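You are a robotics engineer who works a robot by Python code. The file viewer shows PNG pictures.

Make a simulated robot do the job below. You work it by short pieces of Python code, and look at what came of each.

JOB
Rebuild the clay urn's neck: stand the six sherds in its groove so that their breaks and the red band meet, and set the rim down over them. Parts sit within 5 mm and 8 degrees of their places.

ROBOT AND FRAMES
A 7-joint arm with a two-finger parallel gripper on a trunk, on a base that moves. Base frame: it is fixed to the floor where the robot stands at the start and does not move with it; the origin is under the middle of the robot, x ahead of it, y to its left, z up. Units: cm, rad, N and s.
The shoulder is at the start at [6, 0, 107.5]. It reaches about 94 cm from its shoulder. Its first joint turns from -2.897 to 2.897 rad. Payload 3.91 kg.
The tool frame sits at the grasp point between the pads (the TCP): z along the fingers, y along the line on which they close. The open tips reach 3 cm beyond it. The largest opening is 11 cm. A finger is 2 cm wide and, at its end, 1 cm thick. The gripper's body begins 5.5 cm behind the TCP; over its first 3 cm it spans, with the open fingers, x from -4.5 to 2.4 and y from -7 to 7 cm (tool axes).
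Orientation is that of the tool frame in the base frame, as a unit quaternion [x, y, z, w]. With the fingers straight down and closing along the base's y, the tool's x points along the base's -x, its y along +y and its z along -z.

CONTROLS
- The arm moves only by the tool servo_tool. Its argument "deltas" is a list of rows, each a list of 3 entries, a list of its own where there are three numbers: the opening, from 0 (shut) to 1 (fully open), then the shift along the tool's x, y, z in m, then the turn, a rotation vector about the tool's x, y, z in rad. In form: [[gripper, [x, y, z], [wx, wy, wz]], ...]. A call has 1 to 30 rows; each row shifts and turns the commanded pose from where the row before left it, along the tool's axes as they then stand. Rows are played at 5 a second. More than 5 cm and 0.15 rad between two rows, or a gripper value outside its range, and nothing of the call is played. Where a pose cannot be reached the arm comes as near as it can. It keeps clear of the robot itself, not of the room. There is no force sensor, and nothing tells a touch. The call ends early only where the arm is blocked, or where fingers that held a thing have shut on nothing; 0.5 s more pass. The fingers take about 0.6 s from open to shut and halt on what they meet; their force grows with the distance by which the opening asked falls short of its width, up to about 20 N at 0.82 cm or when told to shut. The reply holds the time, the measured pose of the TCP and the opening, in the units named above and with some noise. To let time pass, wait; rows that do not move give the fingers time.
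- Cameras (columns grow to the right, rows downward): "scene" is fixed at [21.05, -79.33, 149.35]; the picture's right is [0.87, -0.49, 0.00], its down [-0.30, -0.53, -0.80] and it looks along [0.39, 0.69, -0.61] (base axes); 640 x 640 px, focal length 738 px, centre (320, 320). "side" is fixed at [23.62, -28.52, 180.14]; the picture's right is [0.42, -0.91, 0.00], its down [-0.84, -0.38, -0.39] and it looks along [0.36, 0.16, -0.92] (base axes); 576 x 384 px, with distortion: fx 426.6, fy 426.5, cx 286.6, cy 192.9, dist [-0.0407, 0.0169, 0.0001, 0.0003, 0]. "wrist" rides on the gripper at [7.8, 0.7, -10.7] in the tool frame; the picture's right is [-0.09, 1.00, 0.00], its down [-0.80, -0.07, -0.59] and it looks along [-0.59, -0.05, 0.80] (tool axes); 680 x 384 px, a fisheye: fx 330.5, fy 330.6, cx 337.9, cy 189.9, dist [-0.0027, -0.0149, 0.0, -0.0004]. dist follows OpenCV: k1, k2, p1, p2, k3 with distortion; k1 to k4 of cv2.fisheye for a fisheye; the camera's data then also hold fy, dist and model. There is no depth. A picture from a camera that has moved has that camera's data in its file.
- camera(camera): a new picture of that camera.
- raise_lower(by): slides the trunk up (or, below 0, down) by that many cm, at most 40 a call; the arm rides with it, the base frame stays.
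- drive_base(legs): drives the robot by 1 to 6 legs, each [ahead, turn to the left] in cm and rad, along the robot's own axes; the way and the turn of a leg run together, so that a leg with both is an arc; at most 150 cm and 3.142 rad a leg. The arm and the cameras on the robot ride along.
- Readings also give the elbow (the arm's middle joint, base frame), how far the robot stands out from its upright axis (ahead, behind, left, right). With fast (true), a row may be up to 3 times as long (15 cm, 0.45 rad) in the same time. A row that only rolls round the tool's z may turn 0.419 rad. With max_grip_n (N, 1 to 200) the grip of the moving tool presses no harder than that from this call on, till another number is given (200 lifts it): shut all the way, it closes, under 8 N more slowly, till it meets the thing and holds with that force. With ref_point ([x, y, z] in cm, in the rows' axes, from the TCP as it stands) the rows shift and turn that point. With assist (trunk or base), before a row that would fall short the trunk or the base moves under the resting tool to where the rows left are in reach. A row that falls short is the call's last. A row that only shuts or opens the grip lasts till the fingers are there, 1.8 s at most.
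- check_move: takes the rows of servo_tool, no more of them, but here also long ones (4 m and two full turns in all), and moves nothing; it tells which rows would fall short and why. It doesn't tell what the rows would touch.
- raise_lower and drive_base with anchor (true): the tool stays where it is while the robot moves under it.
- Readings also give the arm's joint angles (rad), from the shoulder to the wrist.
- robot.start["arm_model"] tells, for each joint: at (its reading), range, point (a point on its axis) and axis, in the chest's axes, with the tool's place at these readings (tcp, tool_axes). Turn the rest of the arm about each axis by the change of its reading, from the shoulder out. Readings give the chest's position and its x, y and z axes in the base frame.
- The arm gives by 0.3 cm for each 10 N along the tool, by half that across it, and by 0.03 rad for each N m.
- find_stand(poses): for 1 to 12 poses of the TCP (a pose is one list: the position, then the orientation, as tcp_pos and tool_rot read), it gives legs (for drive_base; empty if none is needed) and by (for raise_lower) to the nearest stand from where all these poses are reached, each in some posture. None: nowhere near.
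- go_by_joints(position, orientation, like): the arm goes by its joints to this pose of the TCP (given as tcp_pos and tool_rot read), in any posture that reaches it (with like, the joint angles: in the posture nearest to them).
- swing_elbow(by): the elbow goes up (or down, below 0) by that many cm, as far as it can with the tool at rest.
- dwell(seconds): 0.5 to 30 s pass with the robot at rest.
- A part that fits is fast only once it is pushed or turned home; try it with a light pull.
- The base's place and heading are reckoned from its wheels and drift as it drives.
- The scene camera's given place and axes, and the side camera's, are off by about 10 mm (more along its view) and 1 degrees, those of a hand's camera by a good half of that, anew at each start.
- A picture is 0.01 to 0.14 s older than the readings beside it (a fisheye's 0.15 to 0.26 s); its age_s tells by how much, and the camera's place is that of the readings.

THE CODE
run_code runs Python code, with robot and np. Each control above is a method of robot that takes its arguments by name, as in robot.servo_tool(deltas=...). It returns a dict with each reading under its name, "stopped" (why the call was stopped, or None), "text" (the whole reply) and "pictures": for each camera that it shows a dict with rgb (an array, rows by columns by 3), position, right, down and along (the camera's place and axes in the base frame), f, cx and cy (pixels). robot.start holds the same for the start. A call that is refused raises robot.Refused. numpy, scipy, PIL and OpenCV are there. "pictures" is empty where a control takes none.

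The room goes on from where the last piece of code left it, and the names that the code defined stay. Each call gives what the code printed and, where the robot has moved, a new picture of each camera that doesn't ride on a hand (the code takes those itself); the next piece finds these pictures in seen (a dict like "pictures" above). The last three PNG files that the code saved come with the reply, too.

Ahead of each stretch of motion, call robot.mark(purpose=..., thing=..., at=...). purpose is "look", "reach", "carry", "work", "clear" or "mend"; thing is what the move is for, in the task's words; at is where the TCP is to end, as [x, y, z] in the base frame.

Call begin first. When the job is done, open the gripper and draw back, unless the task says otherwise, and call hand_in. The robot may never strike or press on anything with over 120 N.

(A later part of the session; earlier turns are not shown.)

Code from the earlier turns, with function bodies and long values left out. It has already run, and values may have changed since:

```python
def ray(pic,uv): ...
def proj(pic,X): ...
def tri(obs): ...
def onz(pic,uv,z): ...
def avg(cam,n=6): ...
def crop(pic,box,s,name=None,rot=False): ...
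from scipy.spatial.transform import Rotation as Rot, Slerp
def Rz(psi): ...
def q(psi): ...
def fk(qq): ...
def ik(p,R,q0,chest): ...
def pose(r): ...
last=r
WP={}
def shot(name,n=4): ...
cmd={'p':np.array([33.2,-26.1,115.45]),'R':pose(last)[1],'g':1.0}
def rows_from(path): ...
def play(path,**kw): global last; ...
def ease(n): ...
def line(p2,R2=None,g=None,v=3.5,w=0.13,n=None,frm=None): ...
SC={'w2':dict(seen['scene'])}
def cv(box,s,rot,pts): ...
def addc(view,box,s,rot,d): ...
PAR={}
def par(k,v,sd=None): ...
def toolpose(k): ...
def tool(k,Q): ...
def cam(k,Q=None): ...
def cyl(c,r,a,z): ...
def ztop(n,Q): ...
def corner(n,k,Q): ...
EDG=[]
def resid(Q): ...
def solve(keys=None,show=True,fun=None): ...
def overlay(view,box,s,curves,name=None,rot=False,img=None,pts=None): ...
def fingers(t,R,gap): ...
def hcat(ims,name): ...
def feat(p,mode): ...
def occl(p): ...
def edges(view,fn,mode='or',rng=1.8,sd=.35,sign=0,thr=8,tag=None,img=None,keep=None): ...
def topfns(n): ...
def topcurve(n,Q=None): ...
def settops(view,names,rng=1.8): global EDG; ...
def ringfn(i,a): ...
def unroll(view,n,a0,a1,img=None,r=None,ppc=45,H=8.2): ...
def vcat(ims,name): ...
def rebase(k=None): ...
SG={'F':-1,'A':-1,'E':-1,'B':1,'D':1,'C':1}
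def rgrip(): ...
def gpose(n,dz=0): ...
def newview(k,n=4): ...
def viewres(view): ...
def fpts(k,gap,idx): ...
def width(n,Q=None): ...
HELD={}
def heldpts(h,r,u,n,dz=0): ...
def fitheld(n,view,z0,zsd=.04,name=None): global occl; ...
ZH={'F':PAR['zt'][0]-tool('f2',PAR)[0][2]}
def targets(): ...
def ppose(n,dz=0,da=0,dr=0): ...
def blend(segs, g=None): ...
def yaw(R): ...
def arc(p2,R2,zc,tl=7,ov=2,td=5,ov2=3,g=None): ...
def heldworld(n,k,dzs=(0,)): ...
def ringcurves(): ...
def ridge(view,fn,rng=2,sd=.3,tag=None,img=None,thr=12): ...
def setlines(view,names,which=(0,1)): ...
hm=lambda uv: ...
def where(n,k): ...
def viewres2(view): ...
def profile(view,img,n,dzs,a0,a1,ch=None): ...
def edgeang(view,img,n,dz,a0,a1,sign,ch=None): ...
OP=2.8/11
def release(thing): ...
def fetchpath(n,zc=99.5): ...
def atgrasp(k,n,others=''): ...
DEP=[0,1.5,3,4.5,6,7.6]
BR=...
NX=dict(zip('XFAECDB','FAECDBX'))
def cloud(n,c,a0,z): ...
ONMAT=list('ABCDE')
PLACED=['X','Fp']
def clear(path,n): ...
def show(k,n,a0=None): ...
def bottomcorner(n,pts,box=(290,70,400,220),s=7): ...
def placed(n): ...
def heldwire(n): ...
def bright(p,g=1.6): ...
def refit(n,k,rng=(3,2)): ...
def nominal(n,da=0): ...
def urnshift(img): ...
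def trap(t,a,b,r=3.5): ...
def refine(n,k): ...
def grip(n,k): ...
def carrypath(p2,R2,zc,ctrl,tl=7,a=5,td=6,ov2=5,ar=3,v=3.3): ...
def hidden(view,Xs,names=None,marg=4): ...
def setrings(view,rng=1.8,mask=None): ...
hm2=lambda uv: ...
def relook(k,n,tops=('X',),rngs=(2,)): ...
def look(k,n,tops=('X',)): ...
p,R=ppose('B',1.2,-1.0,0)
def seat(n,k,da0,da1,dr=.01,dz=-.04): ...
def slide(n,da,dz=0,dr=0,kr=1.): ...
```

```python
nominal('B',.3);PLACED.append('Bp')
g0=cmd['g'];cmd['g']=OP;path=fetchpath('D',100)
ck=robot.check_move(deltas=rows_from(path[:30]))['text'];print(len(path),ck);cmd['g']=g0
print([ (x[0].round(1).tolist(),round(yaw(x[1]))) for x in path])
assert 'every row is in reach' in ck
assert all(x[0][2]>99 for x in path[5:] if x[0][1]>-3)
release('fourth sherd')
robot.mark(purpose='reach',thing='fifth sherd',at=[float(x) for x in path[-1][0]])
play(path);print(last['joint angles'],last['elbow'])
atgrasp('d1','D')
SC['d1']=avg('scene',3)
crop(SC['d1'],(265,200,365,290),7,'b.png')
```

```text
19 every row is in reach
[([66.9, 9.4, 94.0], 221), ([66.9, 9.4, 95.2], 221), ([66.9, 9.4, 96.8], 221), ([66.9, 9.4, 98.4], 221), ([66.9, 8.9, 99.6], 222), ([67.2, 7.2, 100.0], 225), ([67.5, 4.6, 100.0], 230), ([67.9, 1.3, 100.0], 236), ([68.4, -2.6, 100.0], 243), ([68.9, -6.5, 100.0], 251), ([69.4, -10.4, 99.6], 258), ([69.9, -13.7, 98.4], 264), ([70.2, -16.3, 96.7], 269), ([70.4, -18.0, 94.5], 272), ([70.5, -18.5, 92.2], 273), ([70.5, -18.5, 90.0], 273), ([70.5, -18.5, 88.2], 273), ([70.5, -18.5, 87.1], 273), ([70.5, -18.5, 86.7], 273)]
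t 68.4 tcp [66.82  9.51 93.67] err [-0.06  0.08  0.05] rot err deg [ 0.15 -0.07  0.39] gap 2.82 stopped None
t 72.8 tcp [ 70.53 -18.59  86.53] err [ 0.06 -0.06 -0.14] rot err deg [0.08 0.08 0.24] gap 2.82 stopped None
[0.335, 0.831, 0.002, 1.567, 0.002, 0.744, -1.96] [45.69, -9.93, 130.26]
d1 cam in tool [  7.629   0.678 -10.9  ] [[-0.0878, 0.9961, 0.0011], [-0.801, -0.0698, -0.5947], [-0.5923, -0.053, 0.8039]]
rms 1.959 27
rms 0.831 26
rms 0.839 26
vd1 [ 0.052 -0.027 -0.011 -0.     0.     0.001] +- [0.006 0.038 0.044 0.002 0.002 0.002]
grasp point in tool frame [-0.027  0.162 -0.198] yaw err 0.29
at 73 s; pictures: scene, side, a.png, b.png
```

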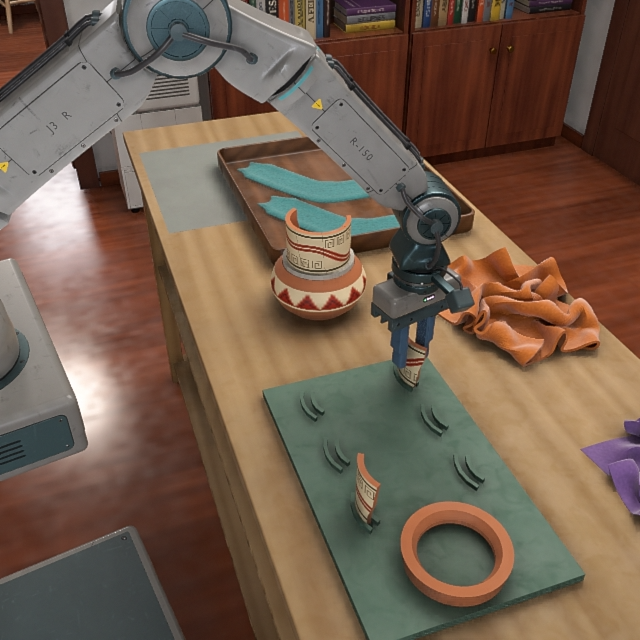

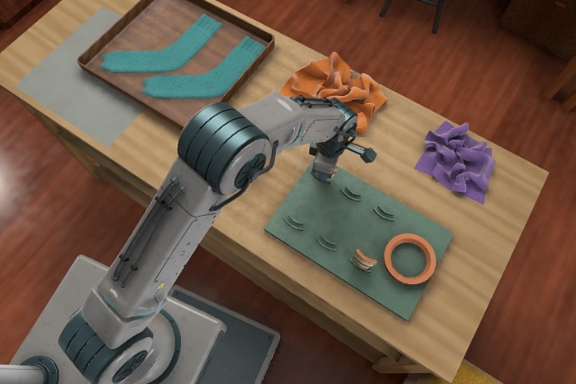

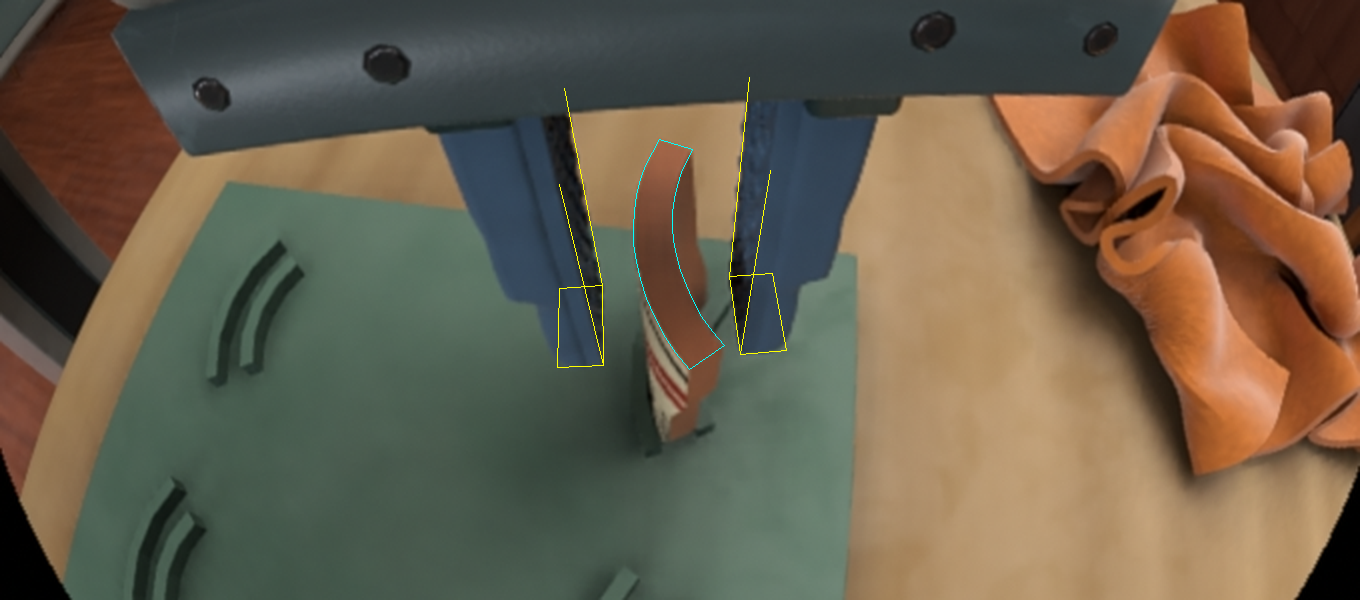

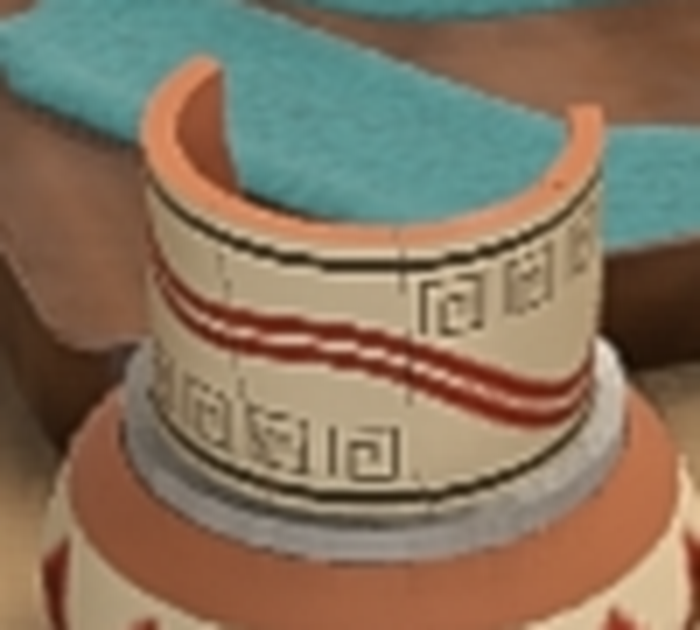

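```python
refine('D','d1')
grip('D','d1')
p,R=ppose('D',2.0,-5);print(p,yaw(R))
path=carrypath(p,R,104,p+[7,0,0],tl=10,a=4,td=9,ov2=6)
cl=clear(path,'D');print(len(path),cl)
print([ (x[0].round(1).tolist(),round(yaw(x[1]))) for x in path[::2]])
ck=robot.check_move(deltas=rows_from(path))['text'];print(ck)
```

```text
rms 0.83 3368
rms 0.83 3368
D [ 75.024 -18.291 154.037 215.633] +- [0.004 0.012 0.258 0.236]
vd1 [ 0.056 -0.066  0.039 -0.001  0.     0.002] +- [0.008 0.058 0.067 0.003 0.003 0.004]
width 61.45425387724086 -> 61.59630047653573
{'F': np.float64(195.59136526614972), 'A': np.float64(247.54979450918395), 'E': np.float64(298.4799420980898), 'C': np.float64(342.33218451637885), 'D': np.float64(408.3341323445683), 'B': np.float64(470.49321790534844)} 356.0605044102889
correction [-0.12  0.02  0.  ]
t 74.1 tcp [ 70.41 -18.75  86.62] err [-0.11 -0.19 -0.  ] rot err deg [ 0.16  0.   -0.08] gap 0.81 stopped None
d1g cam in tool [  7.481   0.552 -10.821] [[-0.088, 0.9961, -0.0016], [-0.8003, -0.0717, -0.5954], [-0.5932, -0.0511, 0.8034]]
rms 2.397 56
rms 1.493 51
rms 1.116 51
held D [   0.005    4.545    0.161 -119.02 ] expected [   0.       4.56     0.147 -118.963]
[71.31169522 10.44735311 95.57067257] 162.35396737898822
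24 [17.1 16.9 16.6 16.3 16.1 15.5 14.6 13.4 12.2 10.6  8.7  6.6  4.6  3.1  2.8  2.7  3.3  3.3  2.3  1.4  0.9  0.8  0.7  0.6]
[([70.5, -18.6, 87.0], 273), ([70.5, -18.6, 90.2], 273), ([70.6, -18.3, 95.3], 268), ([71.1, -16.3, 100.4], 255), ([72.0, -12.6, 103.6], 238), ([73.2, -7.6, 104.0], 222), ([74.1, -2.0, 104.0], 205), ([74.6, 3.5, 104.0], 189), ([74.1, 8.0, 103.0], 173), ([72.3, 10.3, 100.5], 164), ([71.3, 10.4, 97.7], 162), ([71.3, 10.4, 95.8], 162)]
every row is in reach
at 74 s; pictures: scene, side, a.png, c.png
```

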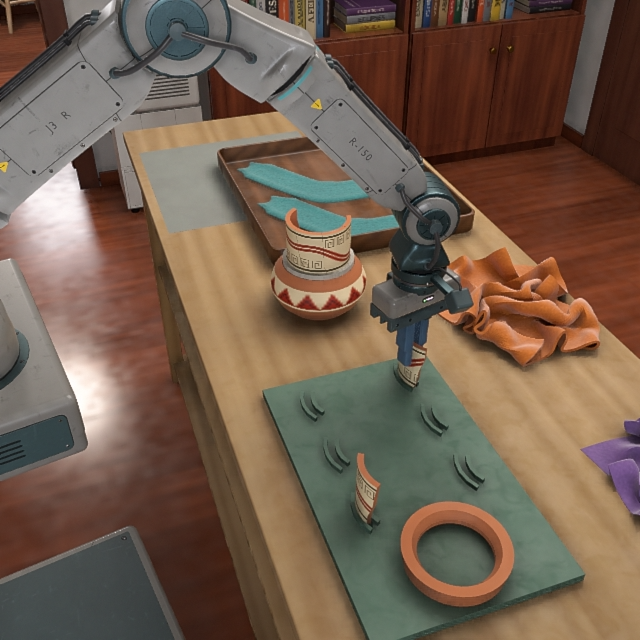

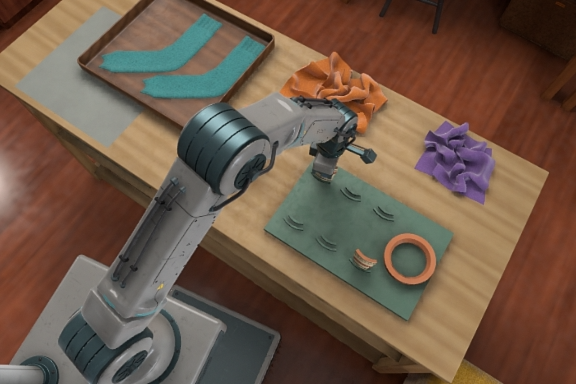

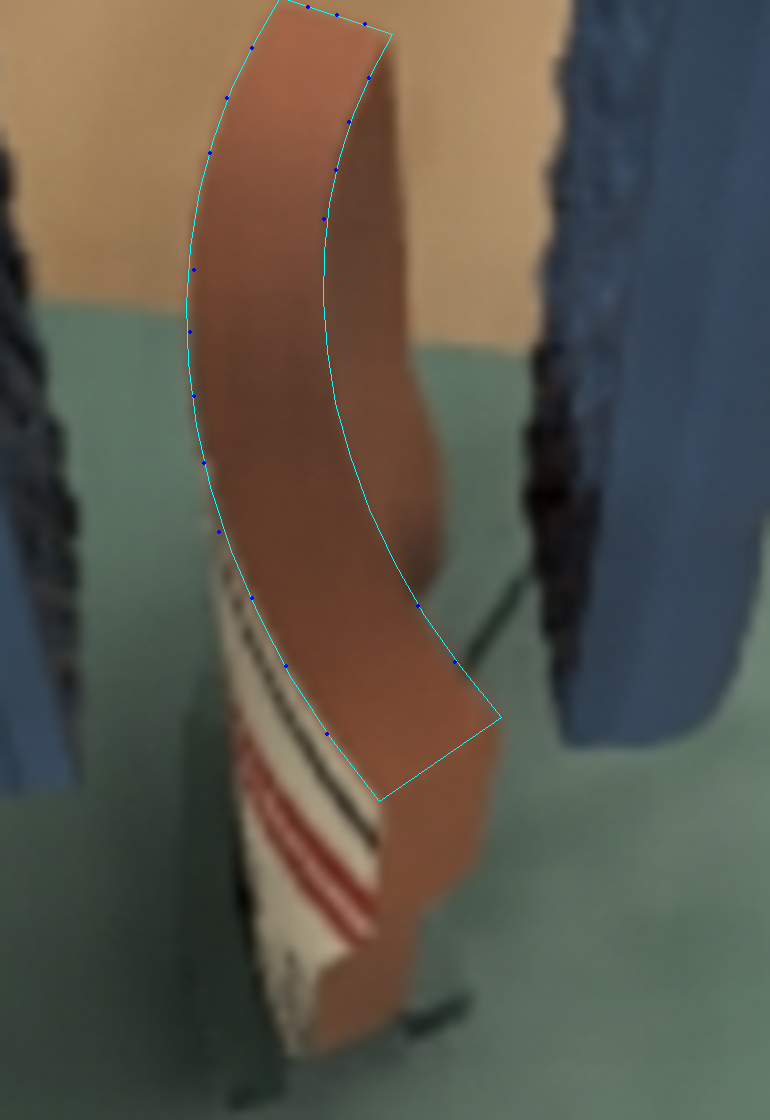

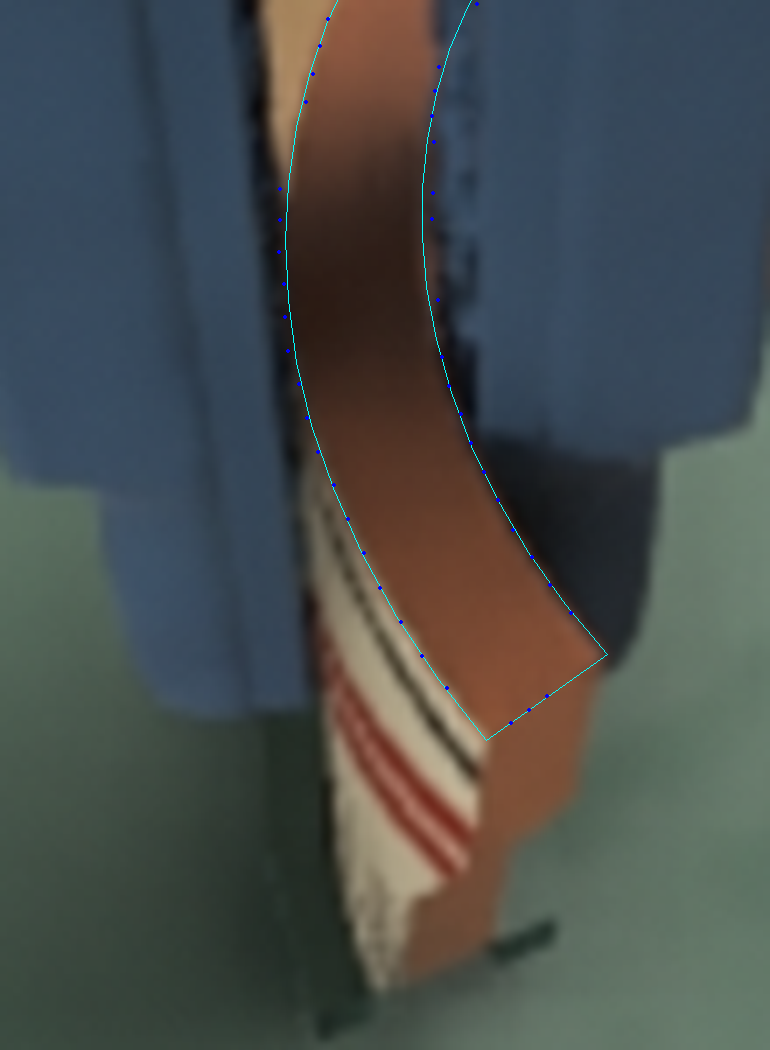

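```python
robot.mark(purpose='carry',thing='fifth sherd',at=[float(x) for x in ppose('D')[0]])
play(path);ONMAT.remove('D')
look('d2','D');show('d2','D')
overlay('d2',(100,0,400,220),4,ringcurves()+[topcurve(m) for m in PLACED],'c.png',True,pts=np.concatenate([e[2] for e in EDG if e[0]=='d2']))
```

```text
t 79.6 tcp [71.15 10.53 95.67] err [-0.16  0.08  0.1 ] rot err deg [-0.08  0.24 -0.3 ] gap 0.81 stopped None
d2 cam in tool [  7.625   0.806 -10.674] [[-0.0888, 0.996, -0.0019], [-0.8013, -0.0726, -0.5937], [-0.5916, -0.0512, 0.8046]]
rms 0.76 44
rms 0.767 44
rms 0.907 65
vd2 [ 0.057 -0.074 -0.009  0.001  0.001  0.   ] +- [0.009 0.015 0.021 0.001 0.001 0.002]
top dr [-0.02   0.011  0.042] ang err [-4.68 -4.57 -4.67] dz [2.02 2.03 2.04]
bottom dr [-0.045  0.003  0.053] ang err [-4.35 -4.13 -4.24] dz [2.02 2.03 2.04]
at 80 s; pictures: scene, side, a.png, b.png, c.png
```

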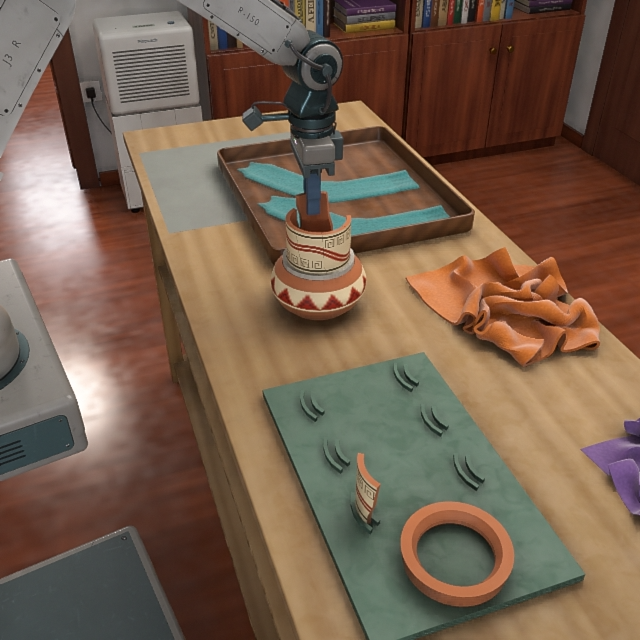

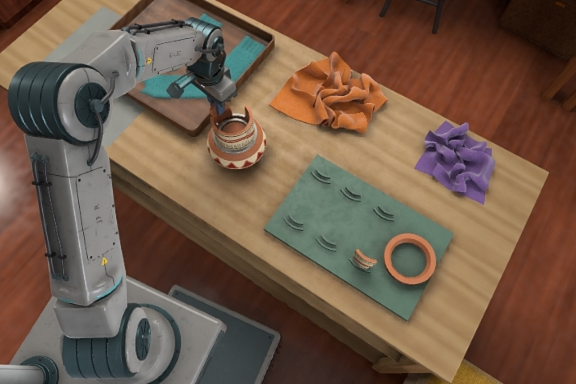

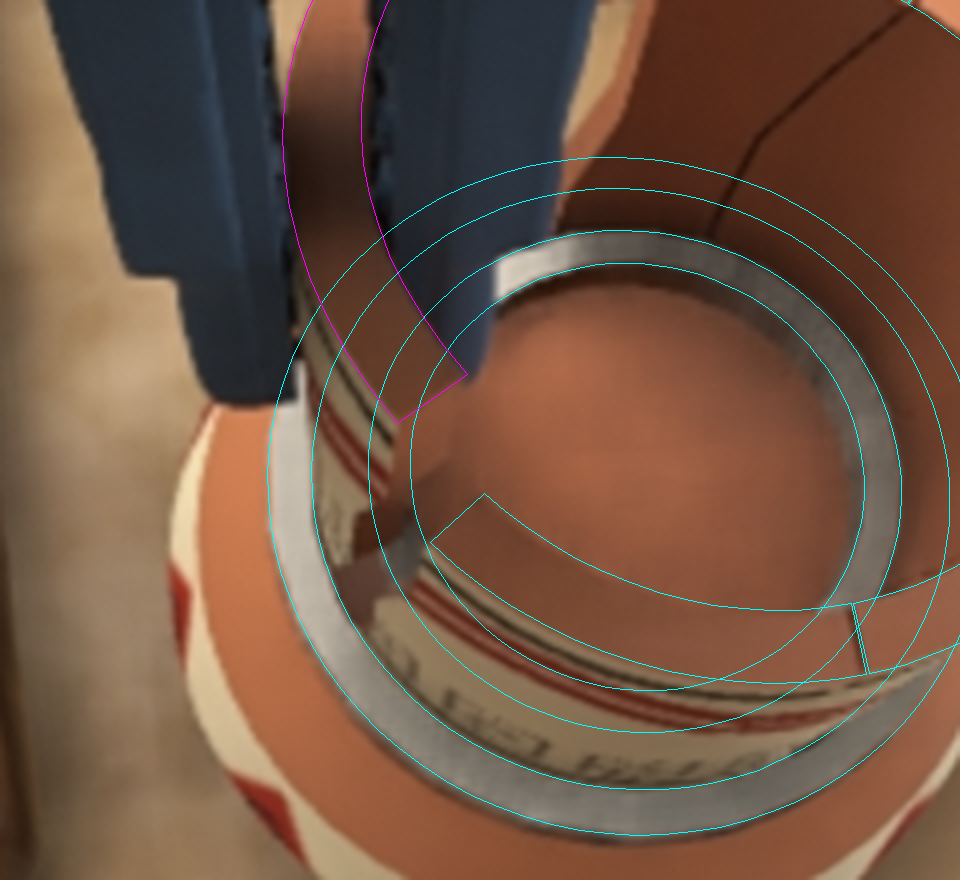

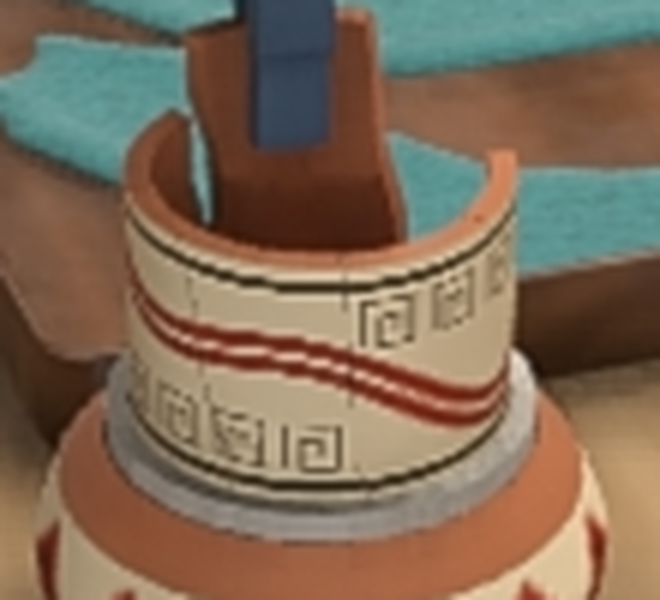

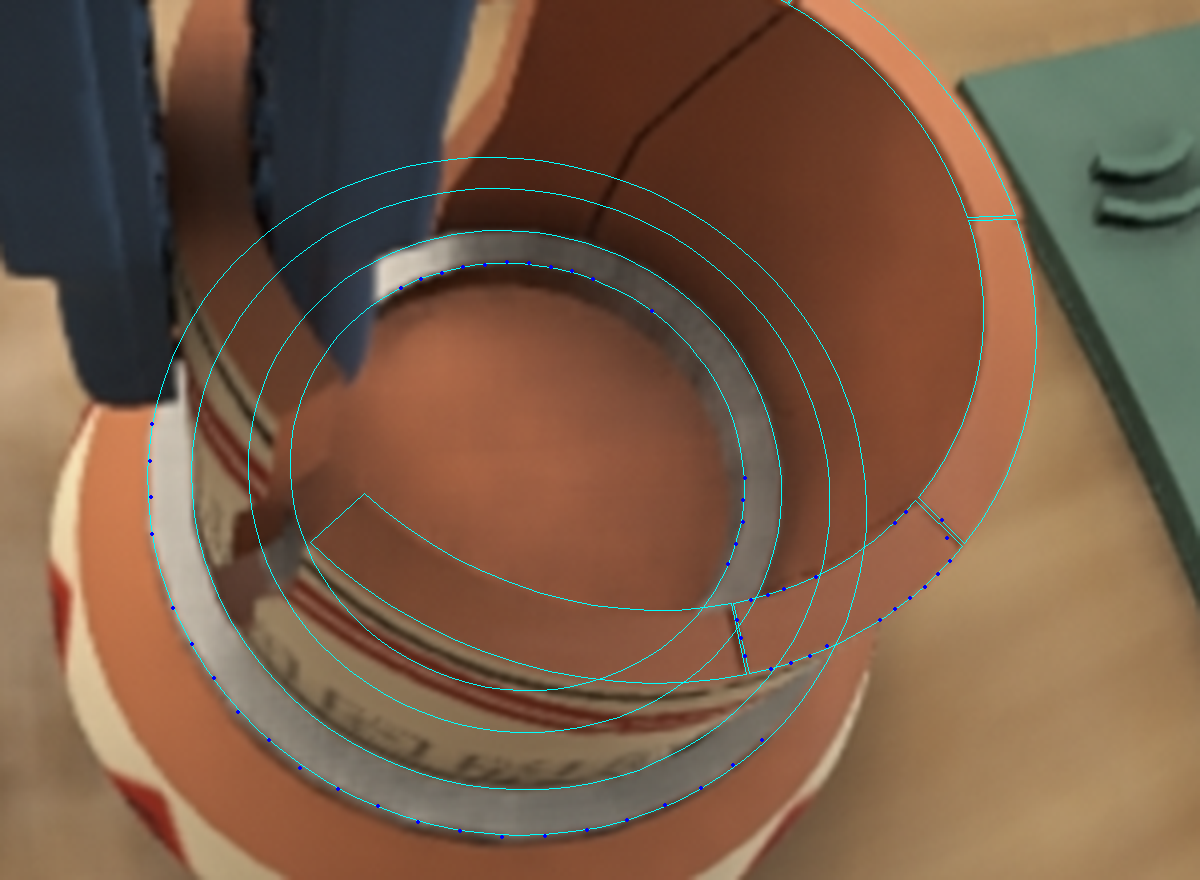

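```python
rebase('d2');p,R=ppose('D',1.2,-1.0,0)
play(line(p,R,n=3))
look('d3','D');show('d3','D')
```

```text
t 80.5 tcp [70.96 10.51 94.63] err [-0.05 -0.02 -0.14] rot err deg [ 0.3  -0.38 -0.02] gap 0.81 stopped None
d3 cam in tool [  7.672   0.921 -10.934] [[-0.0869, 0.9962, 0.0014], [-0.8009, -0.069, -0.5949], [-0.5926, -0.0528, 0.8038]]
rms 1.017 50
rms 1.061 49
rms 1.095 72
vd3 [ 0.015 -0.035  0.06  -0.001  0.001 -0.001] +- [0.011 0.017 0.019 0.002 0.001 0.002]
top dr [ 0.026  0.013 -0.   ] ang err [-1.34 -1.39 -1.36] dz [1.2  1.19 1.18]
bottom dr [0.075 0.047 0.009] ang err [-1.54 -1.88 -1.99] dz [1.2  1.19 1.18]
at 80 s; pictures: scene, side, a.png, b.png
```

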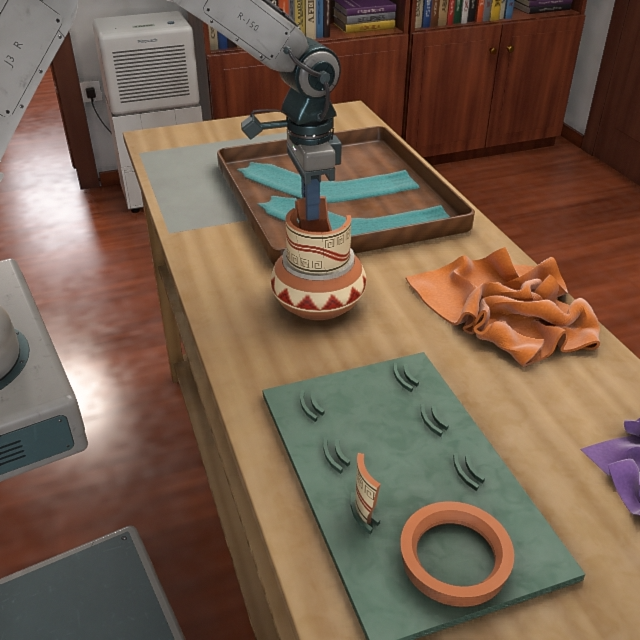

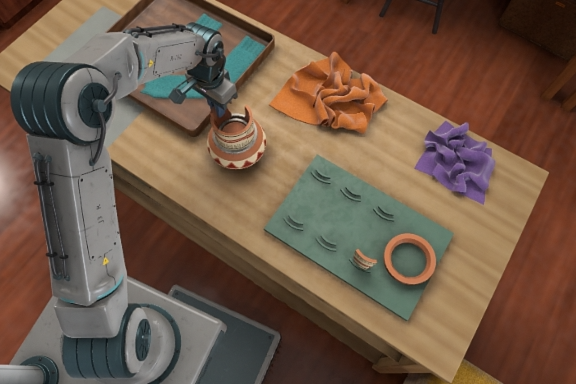

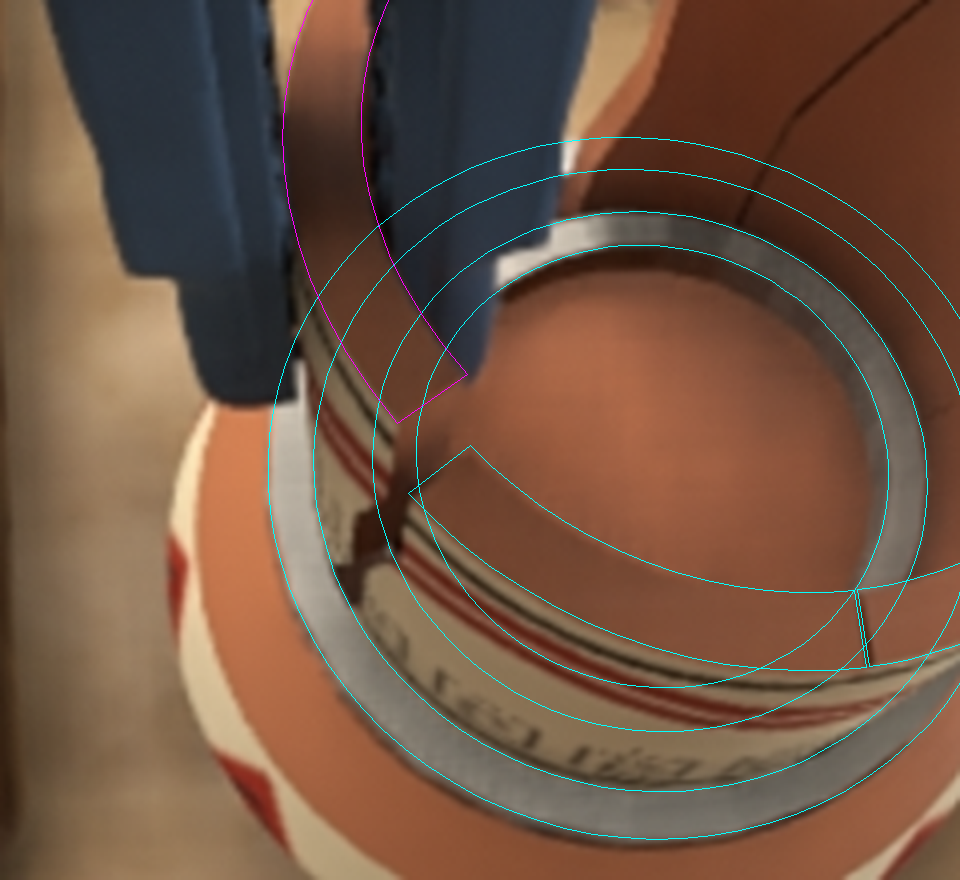

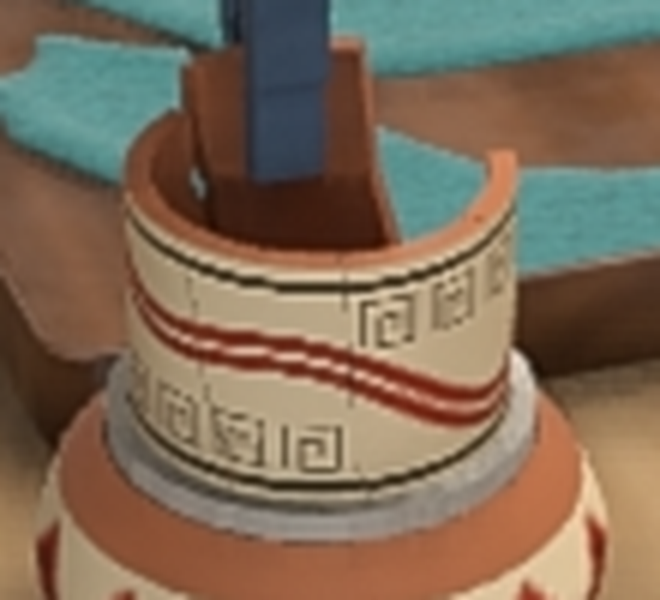

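```python
def softbase(k,kp=.7,kr=.5):
    t,R=tool(k,PAR);cmd['p']=cmd['p']+kp*(t-cmd['p']);cmd['R']=Rot.from_rotvec(kr*Rot.from_matrix(R@cmd['R'].T).as_rotvec()).as_matrix()@cmd['R']
def seat(n,k,da0,da1,dr=.01,dz=-.04):
    softbase(k);p0,R0=ppose(n,dz,da0,dr);p1,R1=ppose(n,dz,da1,dr);d=p0-cmd['p']
    play(blend([(0,2,[d[0],d[1],0],Rot.from_matrix(R0@cmd['R'].T).as_rotvec()),(0,5,[0,0,d[2]],None),(1,4,p1-p0,Rot.from_matrix(R1@R0.T).as_rotvec())]))
seat('D','d3',-.8,.7,dr=0)
look('d4','D');show('d4','D');urnshift(SC['d4'])
crop(bright(WP['d4'],1.3),(230,30,390,190),6,'c.png',True)
```

```text
t 81.6 tcp [70.8  10.56 93.69] err [-0.07 -0.    0.16] rot err deg [-0.24 -0.09  0.24] gap 0.81 stopped None
d4 cam in tool [  7.643   0.893 -10.802] [[-0.0874, 0.9962, -0.0016], [-0.801, -0.0711, -0.5944], [-0.5923, -0.0507, 0.8041]]
rms 1.527 41
rms 1.464 41
rms 1.536 65
vd4 [ 0.059  0.016 -0.001 -0.     0.    -0.004] +- [0.014 0.016 0.021 0.002 0.001 0.003]
top dr [0.101 0.088 0.053] ang err [ 0.69  0.14 -0.26] dz [0.13 0.12 0.12]
bottom dr [0.09  0.064 0.023] ang err [ 0.35 -0.09 -0.31] dz [0.13 0.12 0.12]
urn shift px [0.02 0.06] 0.998
at 82 s; pictures: scene, side, a.png, b.png, c.png
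```

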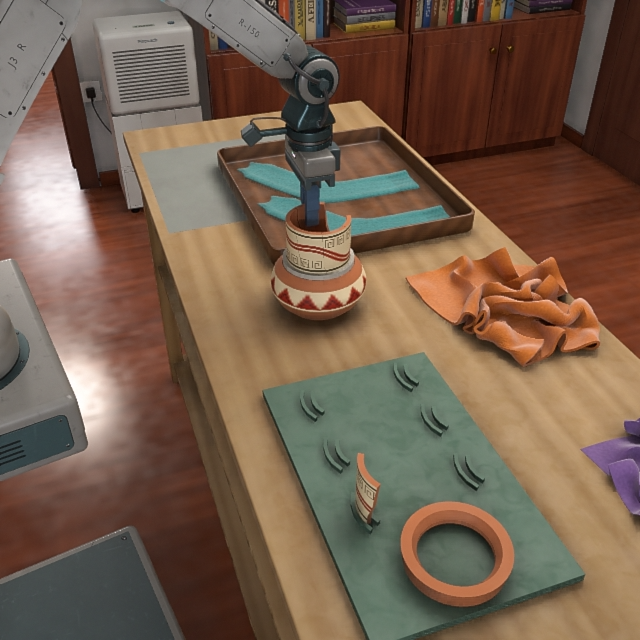

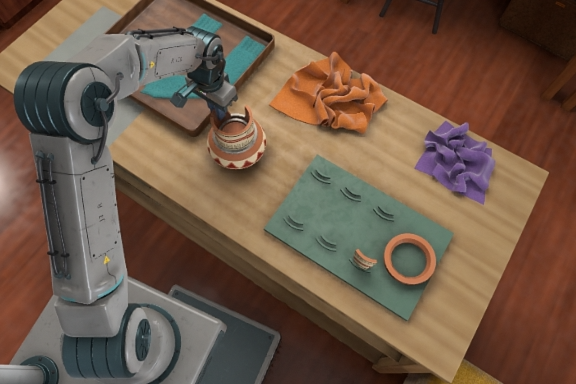

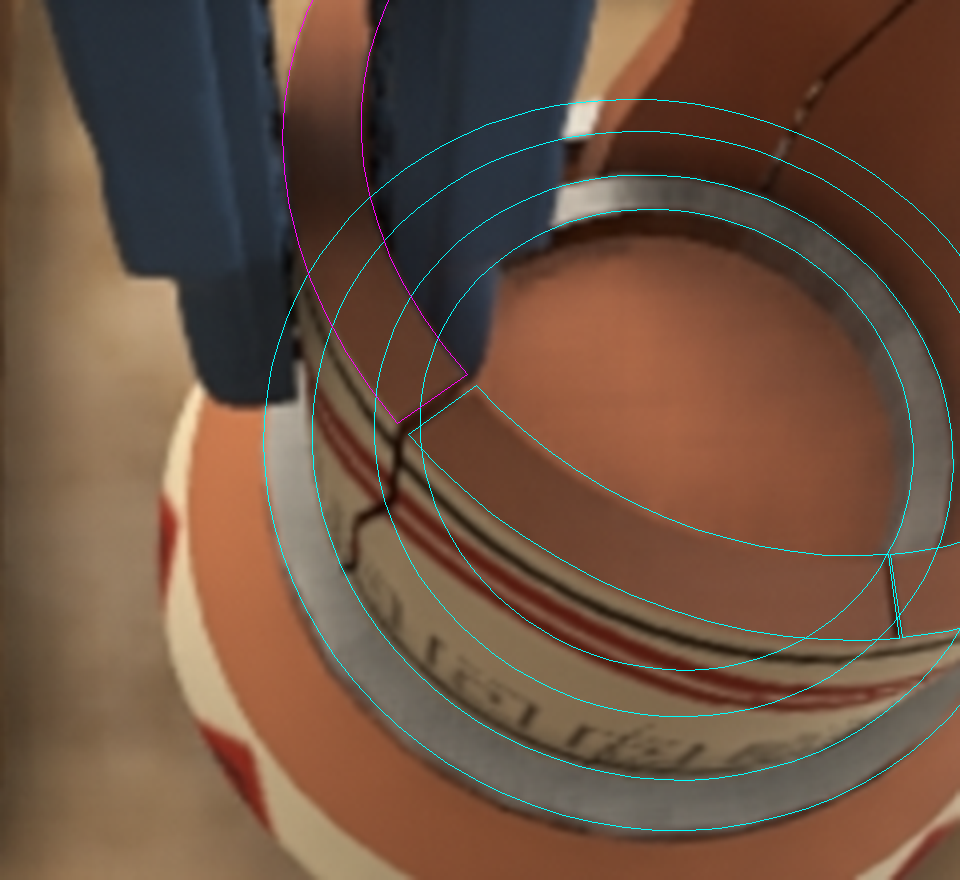

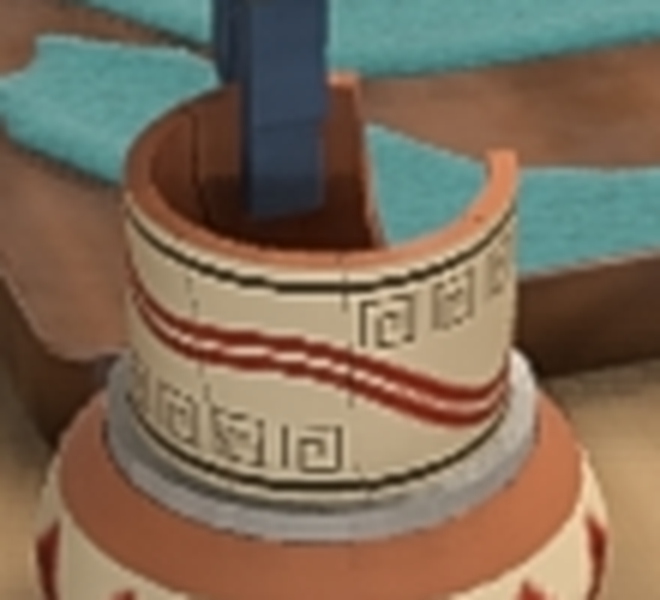

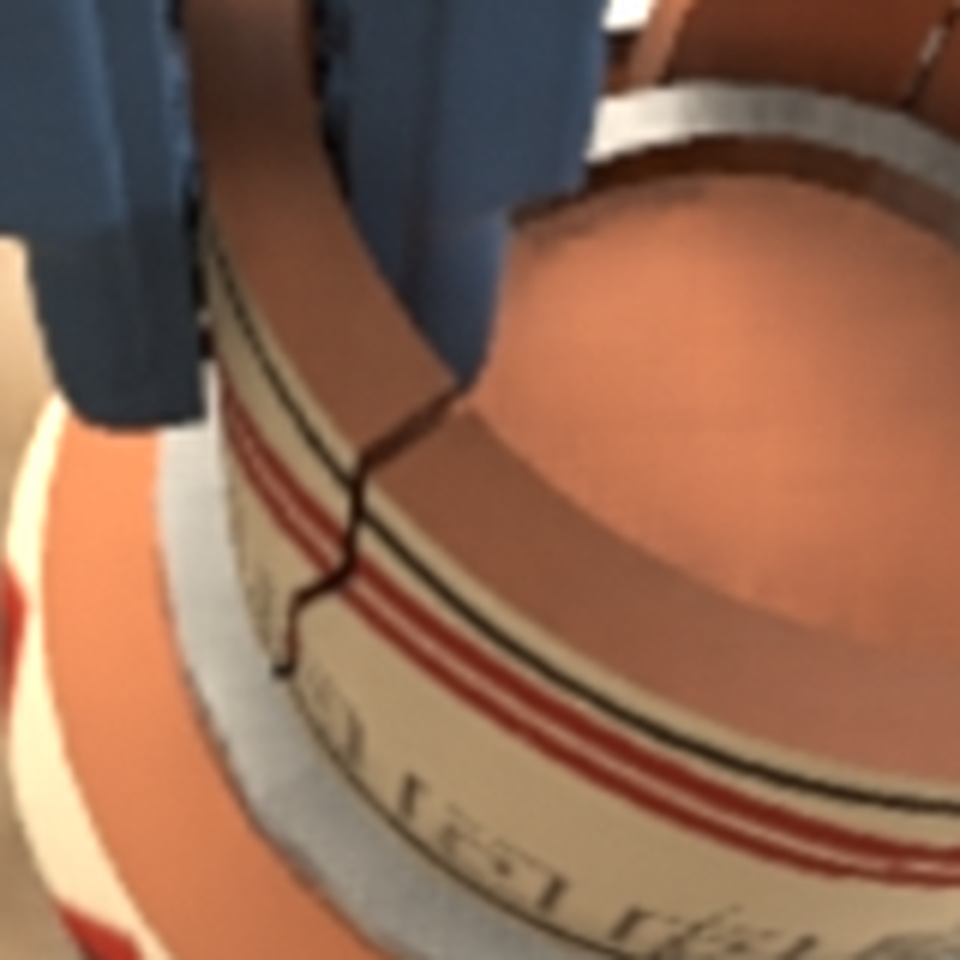

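```python
nominal('D',.3);PLACED.append('Dp')
p0,_=ppose('D');p1,_=ppose('D',-.09,.2,-.03)
play([(cmd['p']+p1-p0,cmd['R'],0.)])
g0=cmd['g'];cmd['g']=OP;path=fetchpath('C',100)
ck=robot.check_move(deltas=rows_from(path[:30]))['text'];print(len(path),ck);cmd['g']=g0
assert 'every row is in reach' in ck
assert all(x[0][2]>99 for x in path[5:] if x[0][1]>-3)
release('fifth sherd')
robot.mark(purpose='reach',thing='sixth sherd',at=[float(x) for x in path[-1][0]])
play(path);print(last['joint angles'],last['elbow'])
atgrasp('c1','C')
SC['c1']=avg('scene',3)
crop(SC['c1'],(265,195,365,290),7,'b.png')
```

```text
t 82.0 tcp [70.78 10.58 93.65] err [-0.07  0.04  0.21] rot err deg [-0.25 -0.2   0.24] gap 0.81 stopped None
27 every row is in reach
t 82.6 tcp [70.86 10.66 93.42] err [ 0.01  0.12 -0.02] rot err deg [-0.24 -0.09  0.24] gap 2.82 stopped None
t 88.4 tcp [ 53.14 -34.72  86.73] err [0.21 0.03 0.06] rot err deg [ 0.07 -0.09  0.08] gap 2.82 stopped None
[0.674, 0.707, -0.117, 1.838, 0.134, 0.604, -2.288] [37.82, -17.44, 134.14]
c1 cam in tool [  7.658   0.704 -10.823] [[-0.0872, 0.9962, 0.0009], [-0.8017, -0.0696, -0.5937], [-0.5914, -0.0526, 0.8047]]
rms 3.475 34
rms 1.196 32
rms 1.195 33
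vc1 [ 0.057  0.203  0.116 -0.     0.    -0.001] +- [0.008 0.05  0.059 0.002 0.002 0.002]
grasp point in tool frame [0.316 0.263 0.085] yaw err 0.01
at 88 s; pictures: scene, side, a.png, b.png
```

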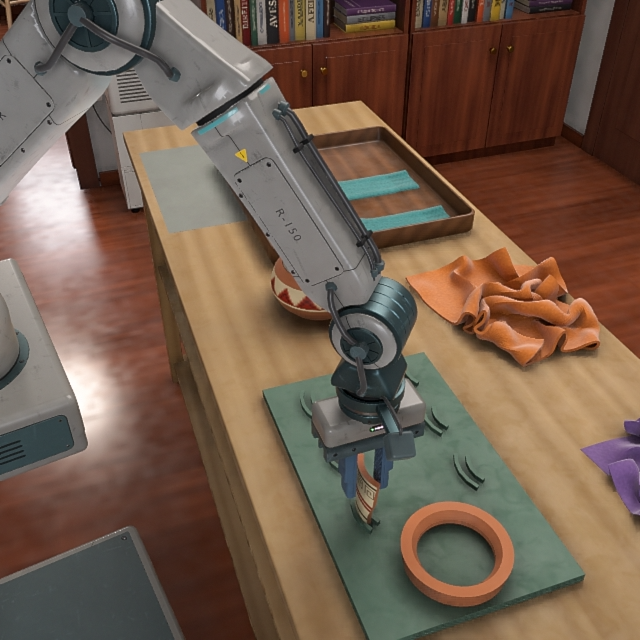

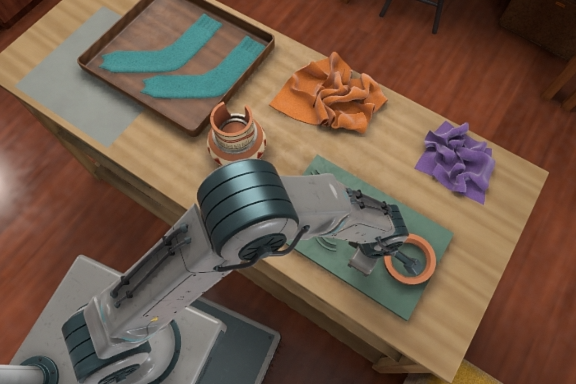

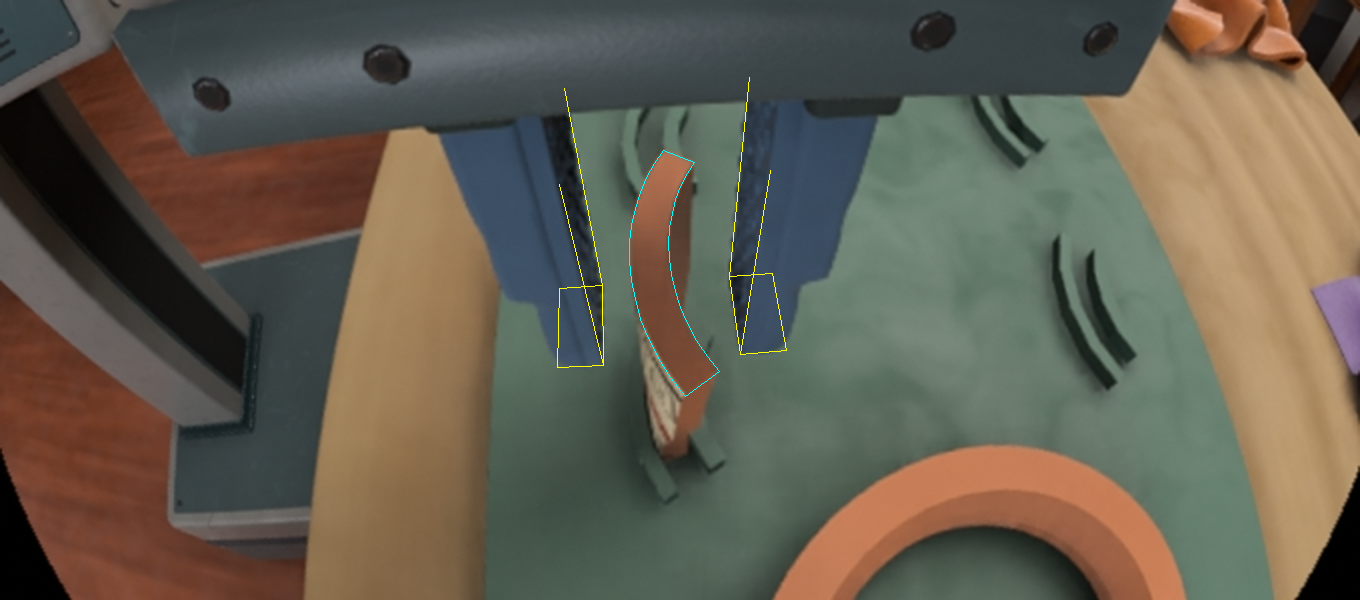

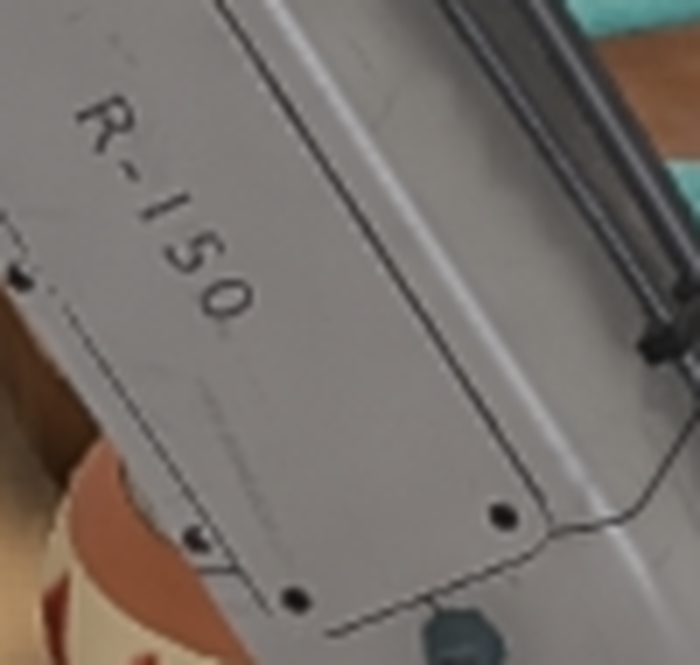

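```python
refine('C','c1')
def grip(n,k):
    rebase(k);p,R=gpose(n);d=cmd['R'].T@(p-cmd['p']);d=cmd['R']@(d*[.8,.85,0]);print('correction',d.round(2));p=cmd['p']+d
    play([(p,R,2.0/11),(p,R,0.)],max_grip_n=12)
    newview(k+'g',3);fitheld(n,k+'g',ZH[n],zsd=.03,name='c.png')
grip('C','c1')
u=np.linspace(0,1,15);h=HELD['C']
overlay('T',(280,55,390,235),6,[np.r_[heldpts(h,PAR['R'][0],u,'C'),heldpts(h,PAR['R'][1],u[::-1],'C'),heldpts(h,PAR['R'][0],u[:1],'C')]]+heldwire('C'),'c.png',True,img=WP['c1g'])
p,R=ppose('C',3.5,0,.3);print(p,yaw(R))
path=carrypath(p,R,104,p+[4,-5,0],tl=10,a=4,td=8,ov2=5,v=3.8)
cl=clear(path,'C');print(len(path),cl)
print([ (x[0].round(1).tolist(),round(yaw(x[1]))) for x in path[::2]])
ck=robot.check_move(deltas=rows_from(path[:30]))['text'];print(ck)
```

```text
rms 0.855 3608
rms 0.855 3608
C [ 57.438 -35.461 138.145 203.603] +- [0.005 0.011 0.164 0.284]
vc1 [ 0.046  0.121  0.208 -0.001  0.     0.001] +- [0.009 0.057 0.066 0.003 0.003 0.004]
width 65.43916274394496 -> 65.4573904421263
{'F': np.float64(195.5887613092667), 'A': np.float64(247.54458659541788), 'E': np.float64(298.4721302274407), 'C': np.float64(342.3217686888467), 'D': np.float64(408.3393402583344), 'B': np.float64(470.4958218622316)} 356.07873210847015
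correction [-0.25 -0.15 -0.  ]
t 89.9 tcp [ 52.8  -34.89  86.84] err [-0.18 -0.18 -0.11] rot err deg [ 0.07 -0.09  0.08] gap 0.8 stopped None
c1g cam in tool [  7.523   0.422 -10.622] [[-0.0873, 0.9962, -0.0011], [-0.8015, -0.0709, -0.5939], [-0.5916, -0.0509, 0.8046]]
rms 2.131 57
rms 1.651 55
rms 1.264 50
held C [  -0.039    4.54    -0.08  -121.049] expected [   0.       4.56    -0.177 -122.855]
[74.62887968  7.27487064 97.31209376] 103.37032981092173
30 [36.6 36.6 36.6 36.6 36.4 35.9 35.  33.9 32.4 30.4 28.1 25.5 22.9 20.1 17.3 14.3 11.3  8.3  5.6  3.6  2.7  2.6  2.3  1.7  0.8  1.   0.9  0.6  0.5  0.5]
[([53.0, -34.7, 87.4], 261), ([53.0, -34.7, 90.5], 261), ([53.1, -34.5, 95.5], 256), ([54.1, -33.1, 100.5], 243), ([56.0, -30.3, 103.6], 227), ([58.7, -26.3, 104.0], 210), ([61.9, -21.4, 104.0], 194), ([65.3, -16.0, 104.0], 178), ([68.7, -10.4, 104.0], 162), ([71.6, -4.9, 104.0], 146), ([73.8, -0.1, 104.0], 130), ([75.0, 3.9, 103.7], 114), ([75.0, 6.5, 101.9], 105), ([74.6, 7.3, 99.4], 103), ([74.6, 7.3, 97.6], 103)]
every row is in reach
at 90 s; pictures: scene, side, a.png, c.png
```

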